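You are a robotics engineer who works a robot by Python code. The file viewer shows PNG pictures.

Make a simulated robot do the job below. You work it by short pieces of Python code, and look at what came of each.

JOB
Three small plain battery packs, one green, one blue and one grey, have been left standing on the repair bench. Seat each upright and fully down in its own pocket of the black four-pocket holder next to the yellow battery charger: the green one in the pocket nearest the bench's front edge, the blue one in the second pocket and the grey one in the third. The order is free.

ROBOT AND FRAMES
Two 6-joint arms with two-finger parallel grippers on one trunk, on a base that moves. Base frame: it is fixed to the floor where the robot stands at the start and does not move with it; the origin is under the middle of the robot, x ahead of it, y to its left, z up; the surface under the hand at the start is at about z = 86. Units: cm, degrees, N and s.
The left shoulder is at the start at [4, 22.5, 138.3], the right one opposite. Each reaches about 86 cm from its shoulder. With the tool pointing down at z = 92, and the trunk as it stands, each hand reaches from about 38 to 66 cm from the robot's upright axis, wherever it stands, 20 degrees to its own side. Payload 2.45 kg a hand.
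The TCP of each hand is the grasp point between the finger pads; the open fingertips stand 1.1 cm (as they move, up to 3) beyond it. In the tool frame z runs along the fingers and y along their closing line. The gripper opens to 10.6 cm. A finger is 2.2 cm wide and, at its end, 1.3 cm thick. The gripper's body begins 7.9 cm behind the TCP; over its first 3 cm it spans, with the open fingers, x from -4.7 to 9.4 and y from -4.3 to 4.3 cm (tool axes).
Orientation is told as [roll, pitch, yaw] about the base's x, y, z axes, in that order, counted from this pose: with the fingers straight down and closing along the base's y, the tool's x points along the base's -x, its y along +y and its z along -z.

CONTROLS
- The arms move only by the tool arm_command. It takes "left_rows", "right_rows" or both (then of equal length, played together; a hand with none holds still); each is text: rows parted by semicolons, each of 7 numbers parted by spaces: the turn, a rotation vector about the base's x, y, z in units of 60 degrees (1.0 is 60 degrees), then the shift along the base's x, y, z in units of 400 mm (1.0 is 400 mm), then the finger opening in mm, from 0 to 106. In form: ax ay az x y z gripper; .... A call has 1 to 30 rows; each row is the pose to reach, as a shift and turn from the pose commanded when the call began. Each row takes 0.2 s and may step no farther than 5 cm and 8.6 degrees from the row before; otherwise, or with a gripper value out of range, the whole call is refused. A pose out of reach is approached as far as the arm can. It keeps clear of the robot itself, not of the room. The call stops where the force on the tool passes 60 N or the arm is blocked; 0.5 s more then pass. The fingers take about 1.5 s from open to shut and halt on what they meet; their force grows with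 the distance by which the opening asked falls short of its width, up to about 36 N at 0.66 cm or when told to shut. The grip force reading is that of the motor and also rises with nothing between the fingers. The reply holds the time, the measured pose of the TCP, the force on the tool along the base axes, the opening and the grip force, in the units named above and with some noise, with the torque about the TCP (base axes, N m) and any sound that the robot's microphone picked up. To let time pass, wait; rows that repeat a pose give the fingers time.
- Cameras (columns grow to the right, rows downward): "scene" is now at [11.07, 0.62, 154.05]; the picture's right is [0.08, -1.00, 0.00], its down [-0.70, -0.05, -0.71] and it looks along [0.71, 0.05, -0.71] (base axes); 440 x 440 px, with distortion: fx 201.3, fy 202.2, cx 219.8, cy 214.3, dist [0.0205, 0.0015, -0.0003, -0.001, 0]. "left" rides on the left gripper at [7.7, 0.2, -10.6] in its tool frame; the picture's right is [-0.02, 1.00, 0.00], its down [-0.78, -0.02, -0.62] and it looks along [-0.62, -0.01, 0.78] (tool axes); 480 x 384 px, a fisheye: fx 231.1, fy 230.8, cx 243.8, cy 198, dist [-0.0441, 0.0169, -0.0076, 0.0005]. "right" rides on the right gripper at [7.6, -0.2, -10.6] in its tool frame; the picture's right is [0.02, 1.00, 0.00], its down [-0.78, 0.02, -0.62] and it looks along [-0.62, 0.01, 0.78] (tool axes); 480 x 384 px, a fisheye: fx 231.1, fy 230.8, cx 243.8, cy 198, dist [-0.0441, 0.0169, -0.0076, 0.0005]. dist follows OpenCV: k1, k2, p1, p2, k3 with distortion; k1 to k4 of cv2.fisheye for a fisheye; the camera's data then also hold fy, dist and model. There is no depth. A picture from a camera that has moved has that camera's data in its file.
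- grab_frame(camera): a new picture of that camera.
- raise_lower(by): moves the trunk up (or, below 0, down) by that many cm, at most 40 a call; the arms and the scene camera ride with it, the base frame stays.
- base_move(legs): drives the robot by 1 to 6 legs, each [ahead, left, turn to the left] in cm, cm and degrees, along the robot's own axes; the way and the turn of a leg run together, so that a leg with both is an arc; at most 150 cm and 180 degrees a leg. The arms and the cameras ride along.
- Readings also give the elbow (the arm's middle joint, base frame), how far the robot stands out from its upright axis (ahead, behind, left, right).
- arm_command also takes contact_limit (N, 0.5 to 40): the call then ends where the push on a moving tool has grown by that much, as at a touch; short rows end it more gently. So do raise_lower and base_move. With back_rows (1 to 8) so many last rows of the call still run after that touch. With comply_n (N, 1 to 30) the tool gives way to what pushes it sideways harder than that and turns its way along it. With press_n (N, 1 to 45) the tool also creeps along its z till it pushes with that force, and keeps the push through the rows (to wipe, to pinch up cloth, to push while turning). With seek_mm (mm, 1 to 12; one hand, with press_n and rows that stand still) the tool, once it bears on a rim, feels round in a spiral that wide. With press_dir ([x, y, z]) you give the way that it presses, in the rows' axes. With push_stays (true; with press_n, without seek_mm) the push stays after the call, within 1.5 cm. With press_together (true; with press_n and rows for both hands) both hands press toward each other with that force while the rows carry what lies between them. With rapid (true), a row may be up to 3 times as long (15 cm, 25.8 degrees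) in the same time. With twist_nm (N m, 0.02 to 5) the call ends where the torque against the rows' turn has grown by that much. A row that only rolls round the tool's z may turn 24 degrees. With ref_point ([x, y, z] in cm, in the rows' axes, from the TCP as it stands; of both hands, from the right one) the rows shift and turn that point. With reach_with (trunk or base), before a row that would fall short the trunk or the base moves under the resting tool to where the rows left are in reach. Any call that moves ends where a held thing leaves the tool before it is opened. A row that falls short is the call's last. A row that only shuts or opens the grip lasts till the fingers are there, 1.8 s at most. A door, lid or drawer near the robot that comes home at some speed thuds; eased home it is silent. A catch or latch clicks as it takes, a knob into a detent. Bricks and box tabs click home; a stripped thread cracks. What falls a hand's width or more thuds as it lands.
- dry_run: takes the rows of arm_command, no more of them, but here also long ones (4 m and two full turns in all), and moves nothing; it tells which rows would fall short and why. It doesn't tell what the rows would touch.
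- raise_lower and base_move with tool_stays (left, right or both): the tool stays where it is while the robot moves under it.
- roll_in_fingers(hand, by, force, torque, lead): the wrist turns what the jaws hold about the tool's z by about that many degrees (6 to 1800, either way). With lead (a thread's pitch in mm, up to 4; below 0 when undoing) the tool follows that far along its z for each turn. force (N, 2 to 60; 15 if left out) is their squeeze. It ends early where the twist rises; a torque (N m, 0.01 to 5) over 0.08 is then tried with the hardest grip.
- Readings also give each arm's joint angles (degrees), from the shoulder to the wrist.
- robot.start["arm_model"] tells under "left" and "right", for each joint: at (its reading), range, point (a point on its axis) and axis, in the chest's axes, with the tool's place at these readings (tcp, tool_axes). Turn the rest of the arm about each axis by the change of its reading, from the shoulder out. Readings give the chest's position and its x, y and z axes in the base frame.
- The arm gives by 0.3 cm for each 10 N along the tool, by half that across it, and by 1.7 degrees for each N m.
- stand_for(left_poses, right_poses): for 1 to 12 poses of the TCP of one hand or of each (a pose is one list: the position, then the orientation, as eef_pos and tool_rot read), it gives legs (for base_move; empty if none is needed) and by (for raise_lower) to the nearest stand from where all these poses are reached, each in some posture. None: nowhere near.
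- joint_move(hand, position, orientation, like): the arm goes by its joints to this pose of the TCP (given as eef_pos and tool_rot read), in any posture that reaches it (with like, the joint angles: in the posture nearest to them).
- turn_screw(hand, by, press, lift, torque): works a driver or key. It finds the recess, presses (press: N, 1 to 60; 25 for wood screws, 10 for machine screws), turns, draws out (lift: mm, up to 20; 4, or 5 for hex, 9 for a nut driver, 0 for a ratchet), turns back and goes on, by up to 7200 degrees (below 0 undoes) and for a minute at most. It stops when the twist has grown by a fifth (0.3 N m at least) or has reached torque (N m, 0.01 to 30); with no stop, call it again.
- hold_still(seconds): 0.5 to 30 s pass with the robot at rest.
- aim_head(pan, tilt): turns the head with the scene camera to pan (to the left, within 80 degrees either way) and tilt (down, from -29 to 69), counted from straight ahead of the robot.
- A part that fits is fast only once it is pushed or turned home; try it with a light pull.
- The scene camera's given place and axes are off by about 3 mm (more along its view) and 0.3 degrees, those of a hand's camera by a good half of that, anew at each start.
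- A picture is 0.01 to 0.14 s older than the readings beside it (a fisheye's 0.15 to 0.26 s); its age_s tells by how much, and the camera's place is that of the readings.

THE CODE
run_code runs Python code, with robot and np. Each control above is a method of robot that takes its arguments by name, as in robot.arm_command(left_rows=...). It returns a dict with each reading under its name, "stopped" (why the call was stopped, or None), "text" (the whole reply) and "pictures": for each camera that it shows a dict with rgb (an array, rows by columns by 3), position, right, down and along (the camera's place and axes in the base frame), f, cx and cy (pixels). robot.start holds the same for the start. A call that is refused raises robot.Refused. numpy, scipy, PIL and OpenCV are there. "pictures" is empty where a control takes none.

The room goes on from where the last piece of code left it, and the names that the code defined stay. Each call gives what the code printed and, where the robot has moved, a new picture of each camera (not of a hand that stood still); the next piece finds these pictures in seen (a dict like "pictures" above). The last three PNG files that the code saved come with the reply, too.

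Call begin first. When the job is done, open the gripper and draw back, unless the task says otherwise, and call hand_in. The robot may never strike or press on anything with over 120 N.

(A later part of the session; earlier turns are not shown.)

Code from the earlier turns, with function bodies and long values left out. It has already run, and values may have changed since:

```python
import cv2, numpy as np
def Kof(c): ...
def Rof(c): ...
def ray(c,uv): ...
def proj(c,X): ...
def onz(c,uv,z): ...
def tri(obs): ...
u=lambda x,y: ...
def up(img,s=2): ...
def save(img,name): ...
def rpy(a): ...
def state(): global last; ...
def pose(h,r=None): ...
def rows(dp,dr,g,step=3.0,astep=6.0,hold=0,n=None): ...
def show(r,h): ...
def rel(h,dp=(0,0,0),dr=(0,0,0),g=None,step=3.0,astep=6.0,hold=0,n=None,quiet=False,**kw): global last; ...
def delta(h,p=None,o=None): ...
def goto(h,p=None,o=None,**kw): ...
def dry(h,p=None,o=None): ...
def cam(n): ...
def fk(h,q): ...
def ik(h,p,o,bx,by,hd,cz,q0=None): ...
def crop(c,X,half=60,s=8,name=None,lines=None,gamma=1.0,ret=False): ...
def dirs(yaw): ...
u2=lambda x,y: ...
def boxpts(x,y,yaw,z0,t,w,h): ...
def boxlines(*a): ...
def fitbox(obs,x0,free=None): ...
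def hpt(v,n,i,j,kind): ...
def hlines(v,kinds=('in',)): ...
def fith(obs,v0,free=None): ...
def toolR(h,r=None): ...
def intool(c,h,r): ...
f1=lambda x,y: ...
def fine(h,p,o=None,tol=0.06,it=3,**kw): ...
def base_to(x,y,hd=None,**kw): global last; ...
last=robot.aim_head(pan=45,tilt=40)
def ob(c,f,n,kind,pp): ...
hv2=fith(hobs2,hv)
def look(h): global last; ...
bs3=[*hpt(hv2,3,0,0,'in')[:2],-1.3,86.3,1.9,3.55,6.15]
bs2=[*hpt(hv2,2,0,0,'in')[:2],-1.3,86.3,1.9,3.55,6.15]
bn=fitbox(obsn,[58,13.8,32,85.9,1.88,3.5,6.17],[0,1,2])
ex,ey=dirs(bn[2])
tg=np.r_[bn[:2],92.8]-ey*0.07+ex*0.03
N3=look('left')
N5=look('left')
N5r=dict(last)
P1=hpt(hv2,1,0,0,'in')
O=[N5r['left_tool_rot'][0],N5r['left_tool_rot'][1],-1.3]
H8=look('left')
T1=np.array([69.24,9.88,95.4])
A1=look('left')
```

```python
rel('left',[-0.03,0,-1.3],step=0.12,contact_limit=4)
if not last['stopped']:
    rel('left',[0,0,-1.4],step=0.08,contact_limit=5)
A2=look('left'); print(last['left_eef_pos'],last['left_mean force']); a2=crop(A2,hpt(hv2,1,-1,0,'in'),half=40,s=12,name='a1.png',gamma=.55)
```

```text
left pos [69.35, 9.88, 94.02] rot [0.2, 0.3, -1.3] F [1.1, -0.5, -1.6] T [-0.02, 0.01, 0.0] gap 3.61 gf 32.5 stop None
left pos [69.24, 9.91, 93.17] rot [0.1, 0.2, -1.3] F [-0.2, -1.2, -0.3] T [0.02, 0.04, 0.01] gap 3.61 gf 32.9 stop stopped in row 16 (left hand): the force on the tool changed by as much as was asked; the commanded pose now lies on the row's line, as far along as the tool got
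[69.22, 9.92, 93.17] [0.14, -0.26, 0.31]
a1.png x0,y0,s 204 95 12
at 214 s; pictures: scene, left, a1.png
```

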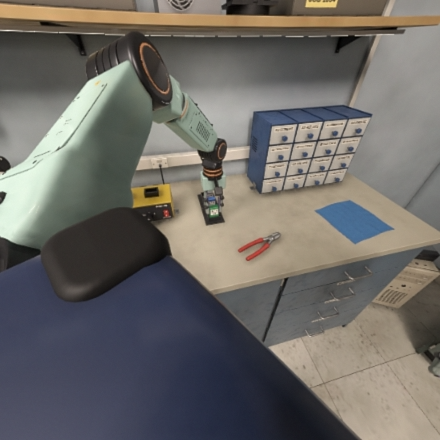

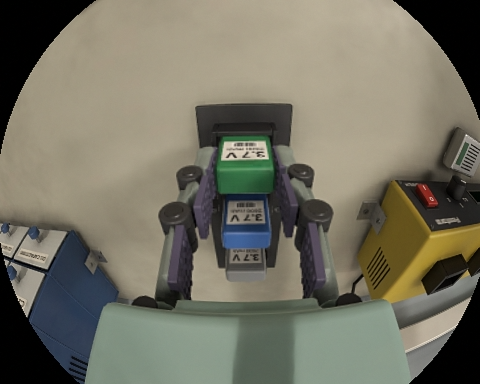

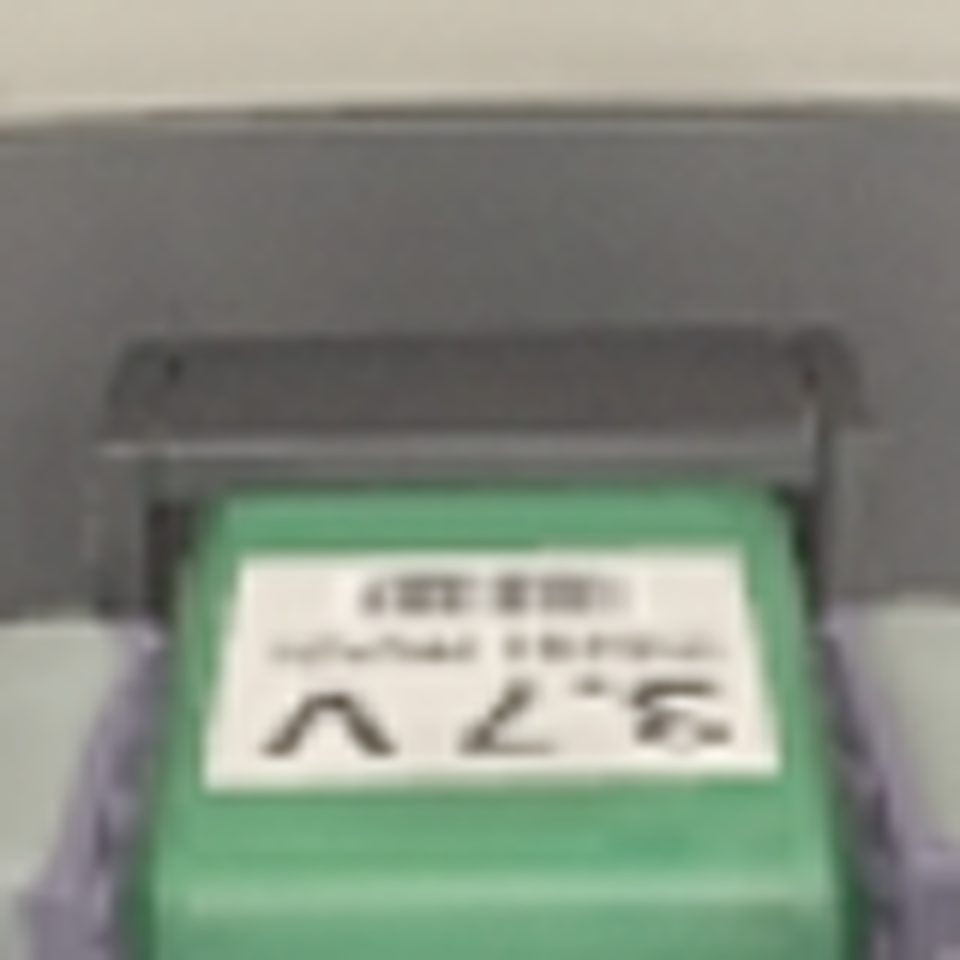

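```python
rel('left',g=42,hold=2)
rel('left',g=60,hold=1)
rel('left',[0,0,8],step=1.0,hold=1)
rel('left',g=106,hold=1)
goto('left',[72,10,103],[0,0,-1.3],hold=1)
Z1=look('left')
bs1=[*hpt(hv2,1,0,0,'in')[:2],-1.3,86.3,1.9,3.55,6.15]
allb=boxlines(*bs1)+boxlines(*bs2)+boxlines(*bs3)
crop(Z1,[75,10,90],half=75,s=6,name='z1.png',gamma=.65)
dry('left',[68,0,103],[0,0,55]); dry('left',[72,-1,99],[0,0,75])
```

```text
left pos [69.22, 9.92, 93.17] rot [0.2, 0.0, -1.2] F [-1.0, -0.9, 0.9] T [0.01, 0.02, 0.0] gap 4.15 gf 0.2 stop None
left pos [69.22, 9.92, 93.17] rot [0.2, 0.0, -1.2] F [0.3, 0.1, 0.3] T [-0.03, -0.01, 0.03] gap 5.97 gf 0.1 stop None
left pos [69.23, 9.82, 101.13] rot [0.2, 0.0, -1.2] F [0.5, -0.3, 0.5] T [-0.05, -0.02, -0.02] gap 5.97 gf 0.0 stop None
left pos [69.22, 9.82, 101.17] rot [0.2, 0.0, -1.2] F [-0.2, 0.1, -0.8] T [0.02, -0.01, -0.02] gap 10.55 gf 0.0 stop None
left pos [71.93, 10.19, 102.94] rot [0.0, 0.0, -1.7] F [-0.8, 0.3, -0.2] T [0.01, 0.01, 0.0] gap 10.55 gf 0.1 stop None
z1.png x0,y0,s 168 66 6
every row is in reach
every row is in reach
at 222 s; pictures: scene, left, z1.png
```

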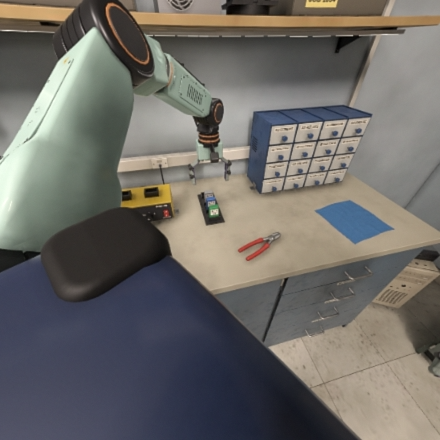

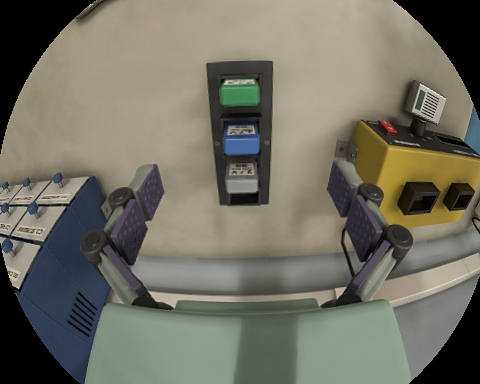

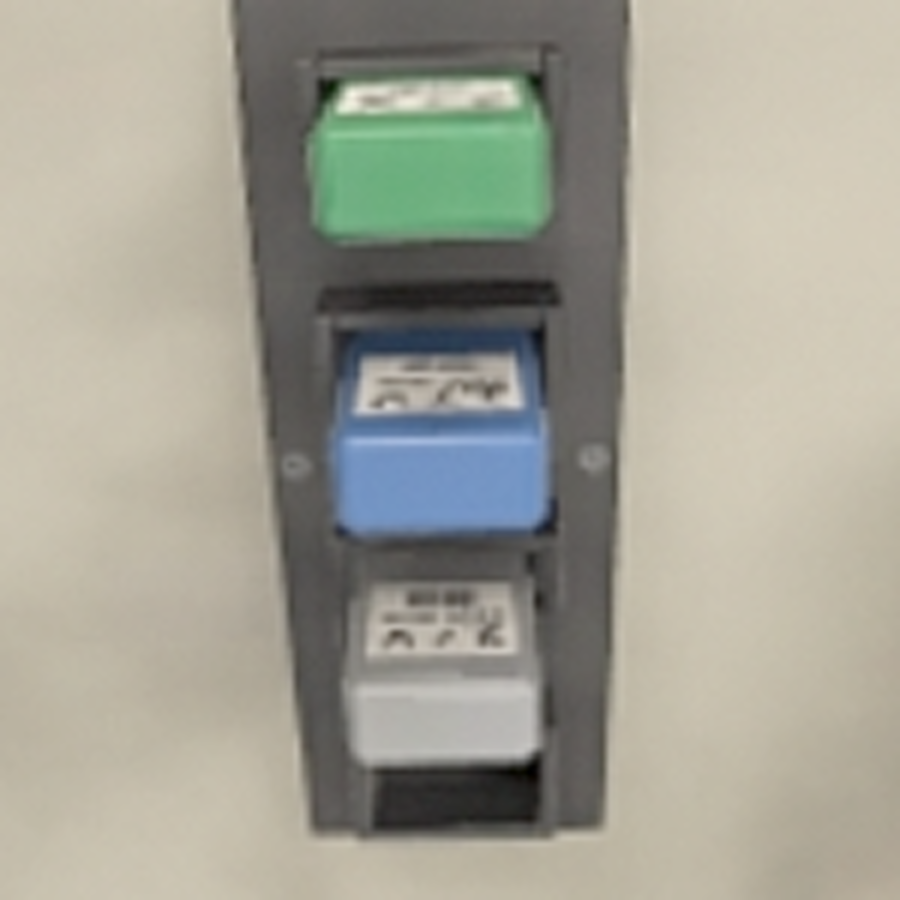

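```python
goto('left',[68,0,103],[0,0,55])
goto('left',[71,-3,99],[0,0,75],hold=1)
Z2=look('left')
crop(Z2,[75,10,90],half=80,s=6,name='z2.png',gamma=.65)
crop(Z2,[75,10,90],half=80,s=6,name='z3.png',gamma=.65,lines=allb)
```

```text
left pos [68.22, -0.21, 103.05] rot [0.1, 0.0, 55.3] F [-0.3, 0.0, -0.6] T [0.03, -0.06, 0.0] gap 10.55 gf 0.1 stop None
left pos [70.96, -3.0, 98.95] rot [-0.1, -0.2, 74.8] F [0.2, -0.7, 0.2] T [0.02, 0.01, 0.0] gap 10.55 gf 0.1 stop None
z2.png x0,y0,s 161 152 6
z3.png x0,y0,s 161 152 6
at 226 s; pictures: scene, left, z2.png, z3.png
```

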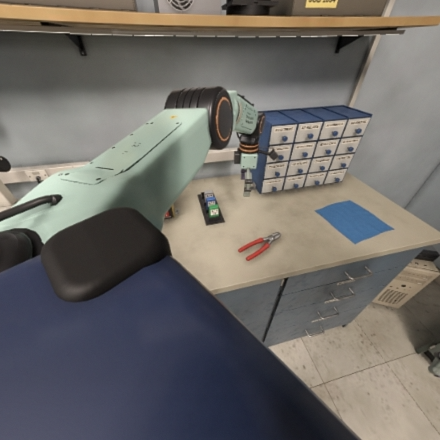

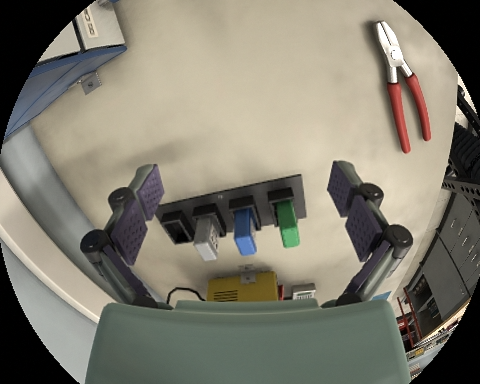

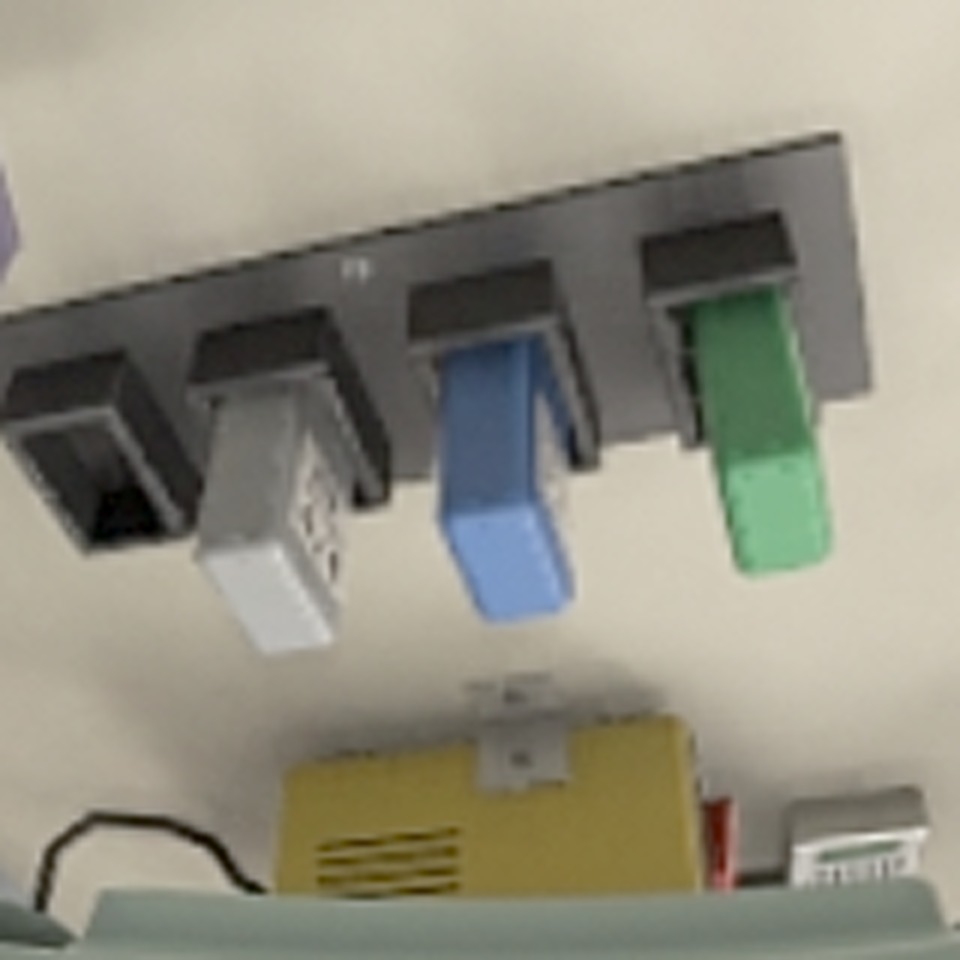

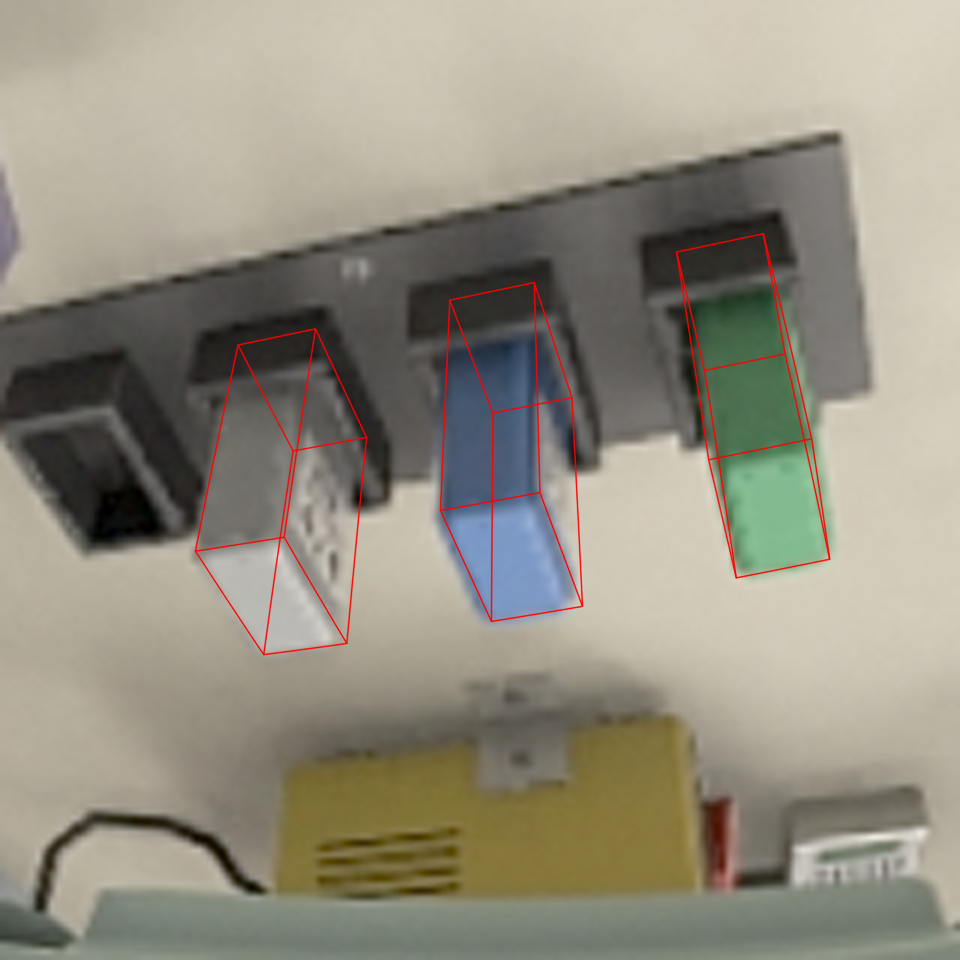

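```python
goto('left',[66,-2,107],[0,0,55])
dry('left',[50,-4,110],[0,0,0])
goto('left',[50,-4,110],[0,0,0],hold=1)
Z3=look('left'); crop(Z3,[72,10,90],half=60,s=7,name='z4.png',gamma=.7)
save(up(cam('scene')['rgb'],2),'z5.png')
```

```text
left pos [66.07, -2.11, 107.12] rot [0.0, 0.2, 55.3] F [0.3, 0.1, 0.4] T [-0.04, 0.03, 0.03] gap 10.55 gf 0.1 stop None
every row is in reach
left pos [50.01, -4.21, 109.87] rot [0.1, 0.1, -0.5] F [-0.2, -0.6, -0.4] T [0.02, -0.05, 0.02] gap 10.55 gf 0.1 stop None
z4.png x0,y0,s 261 159 7
at 232 s; pictures: scene, left, z4.png, z5.png
```

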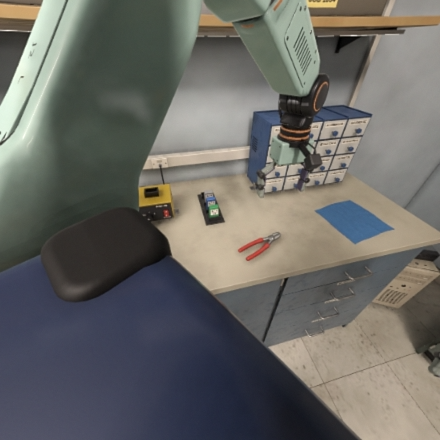

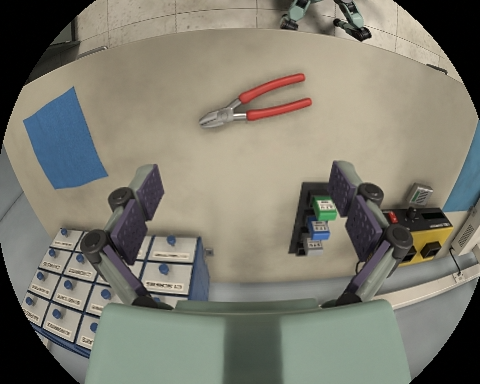

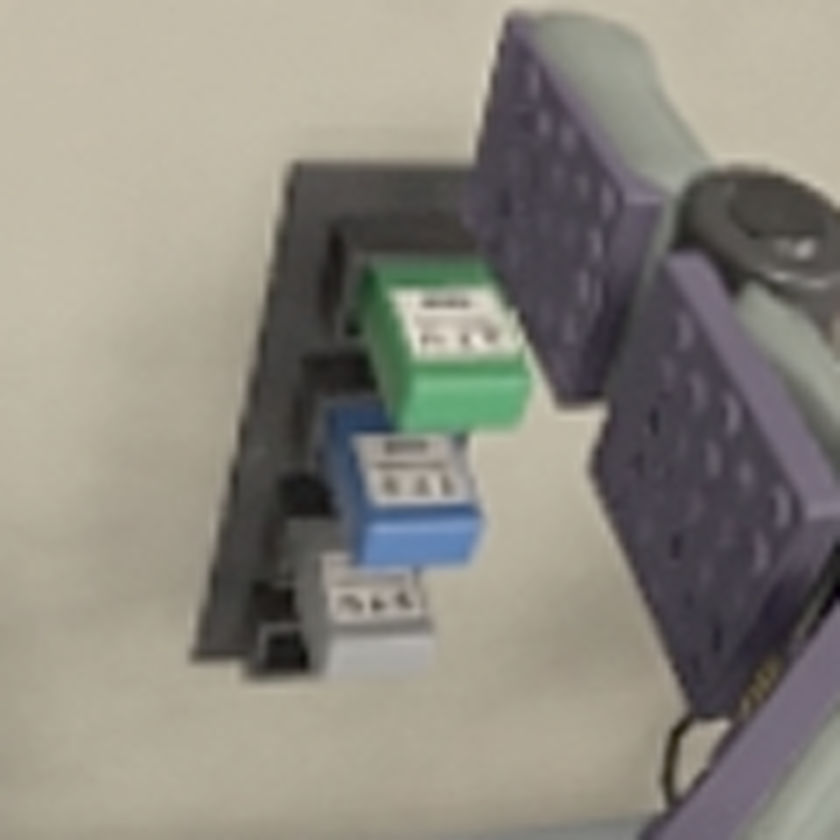

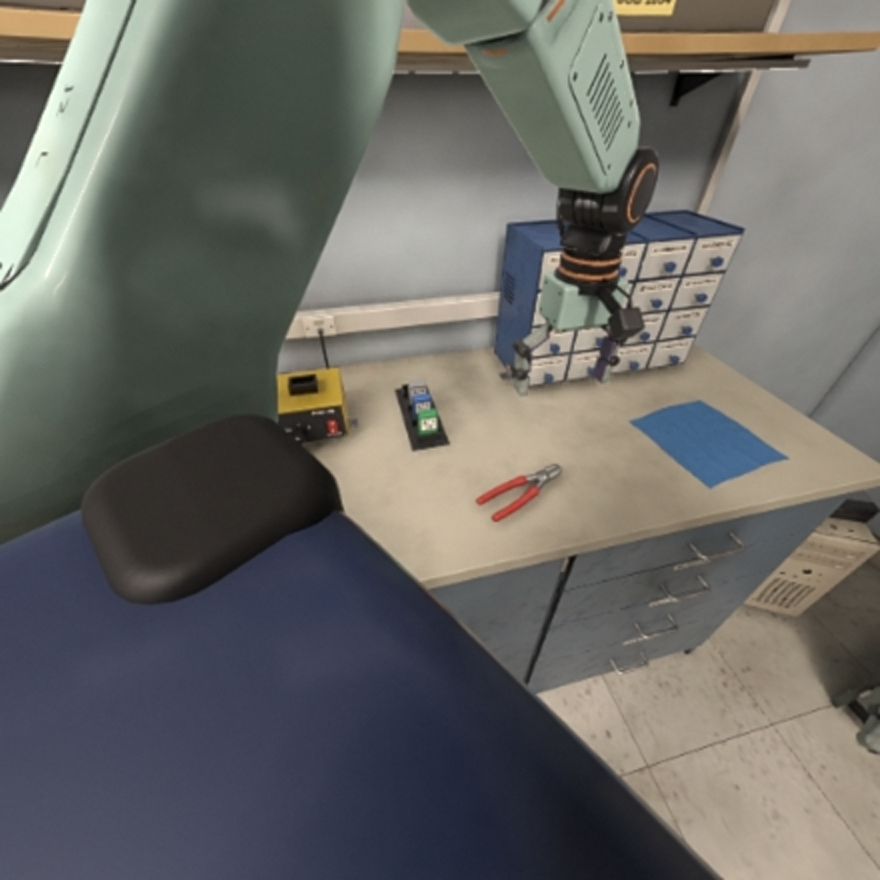

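Request:
hand_in()

```text
Handed in.
```

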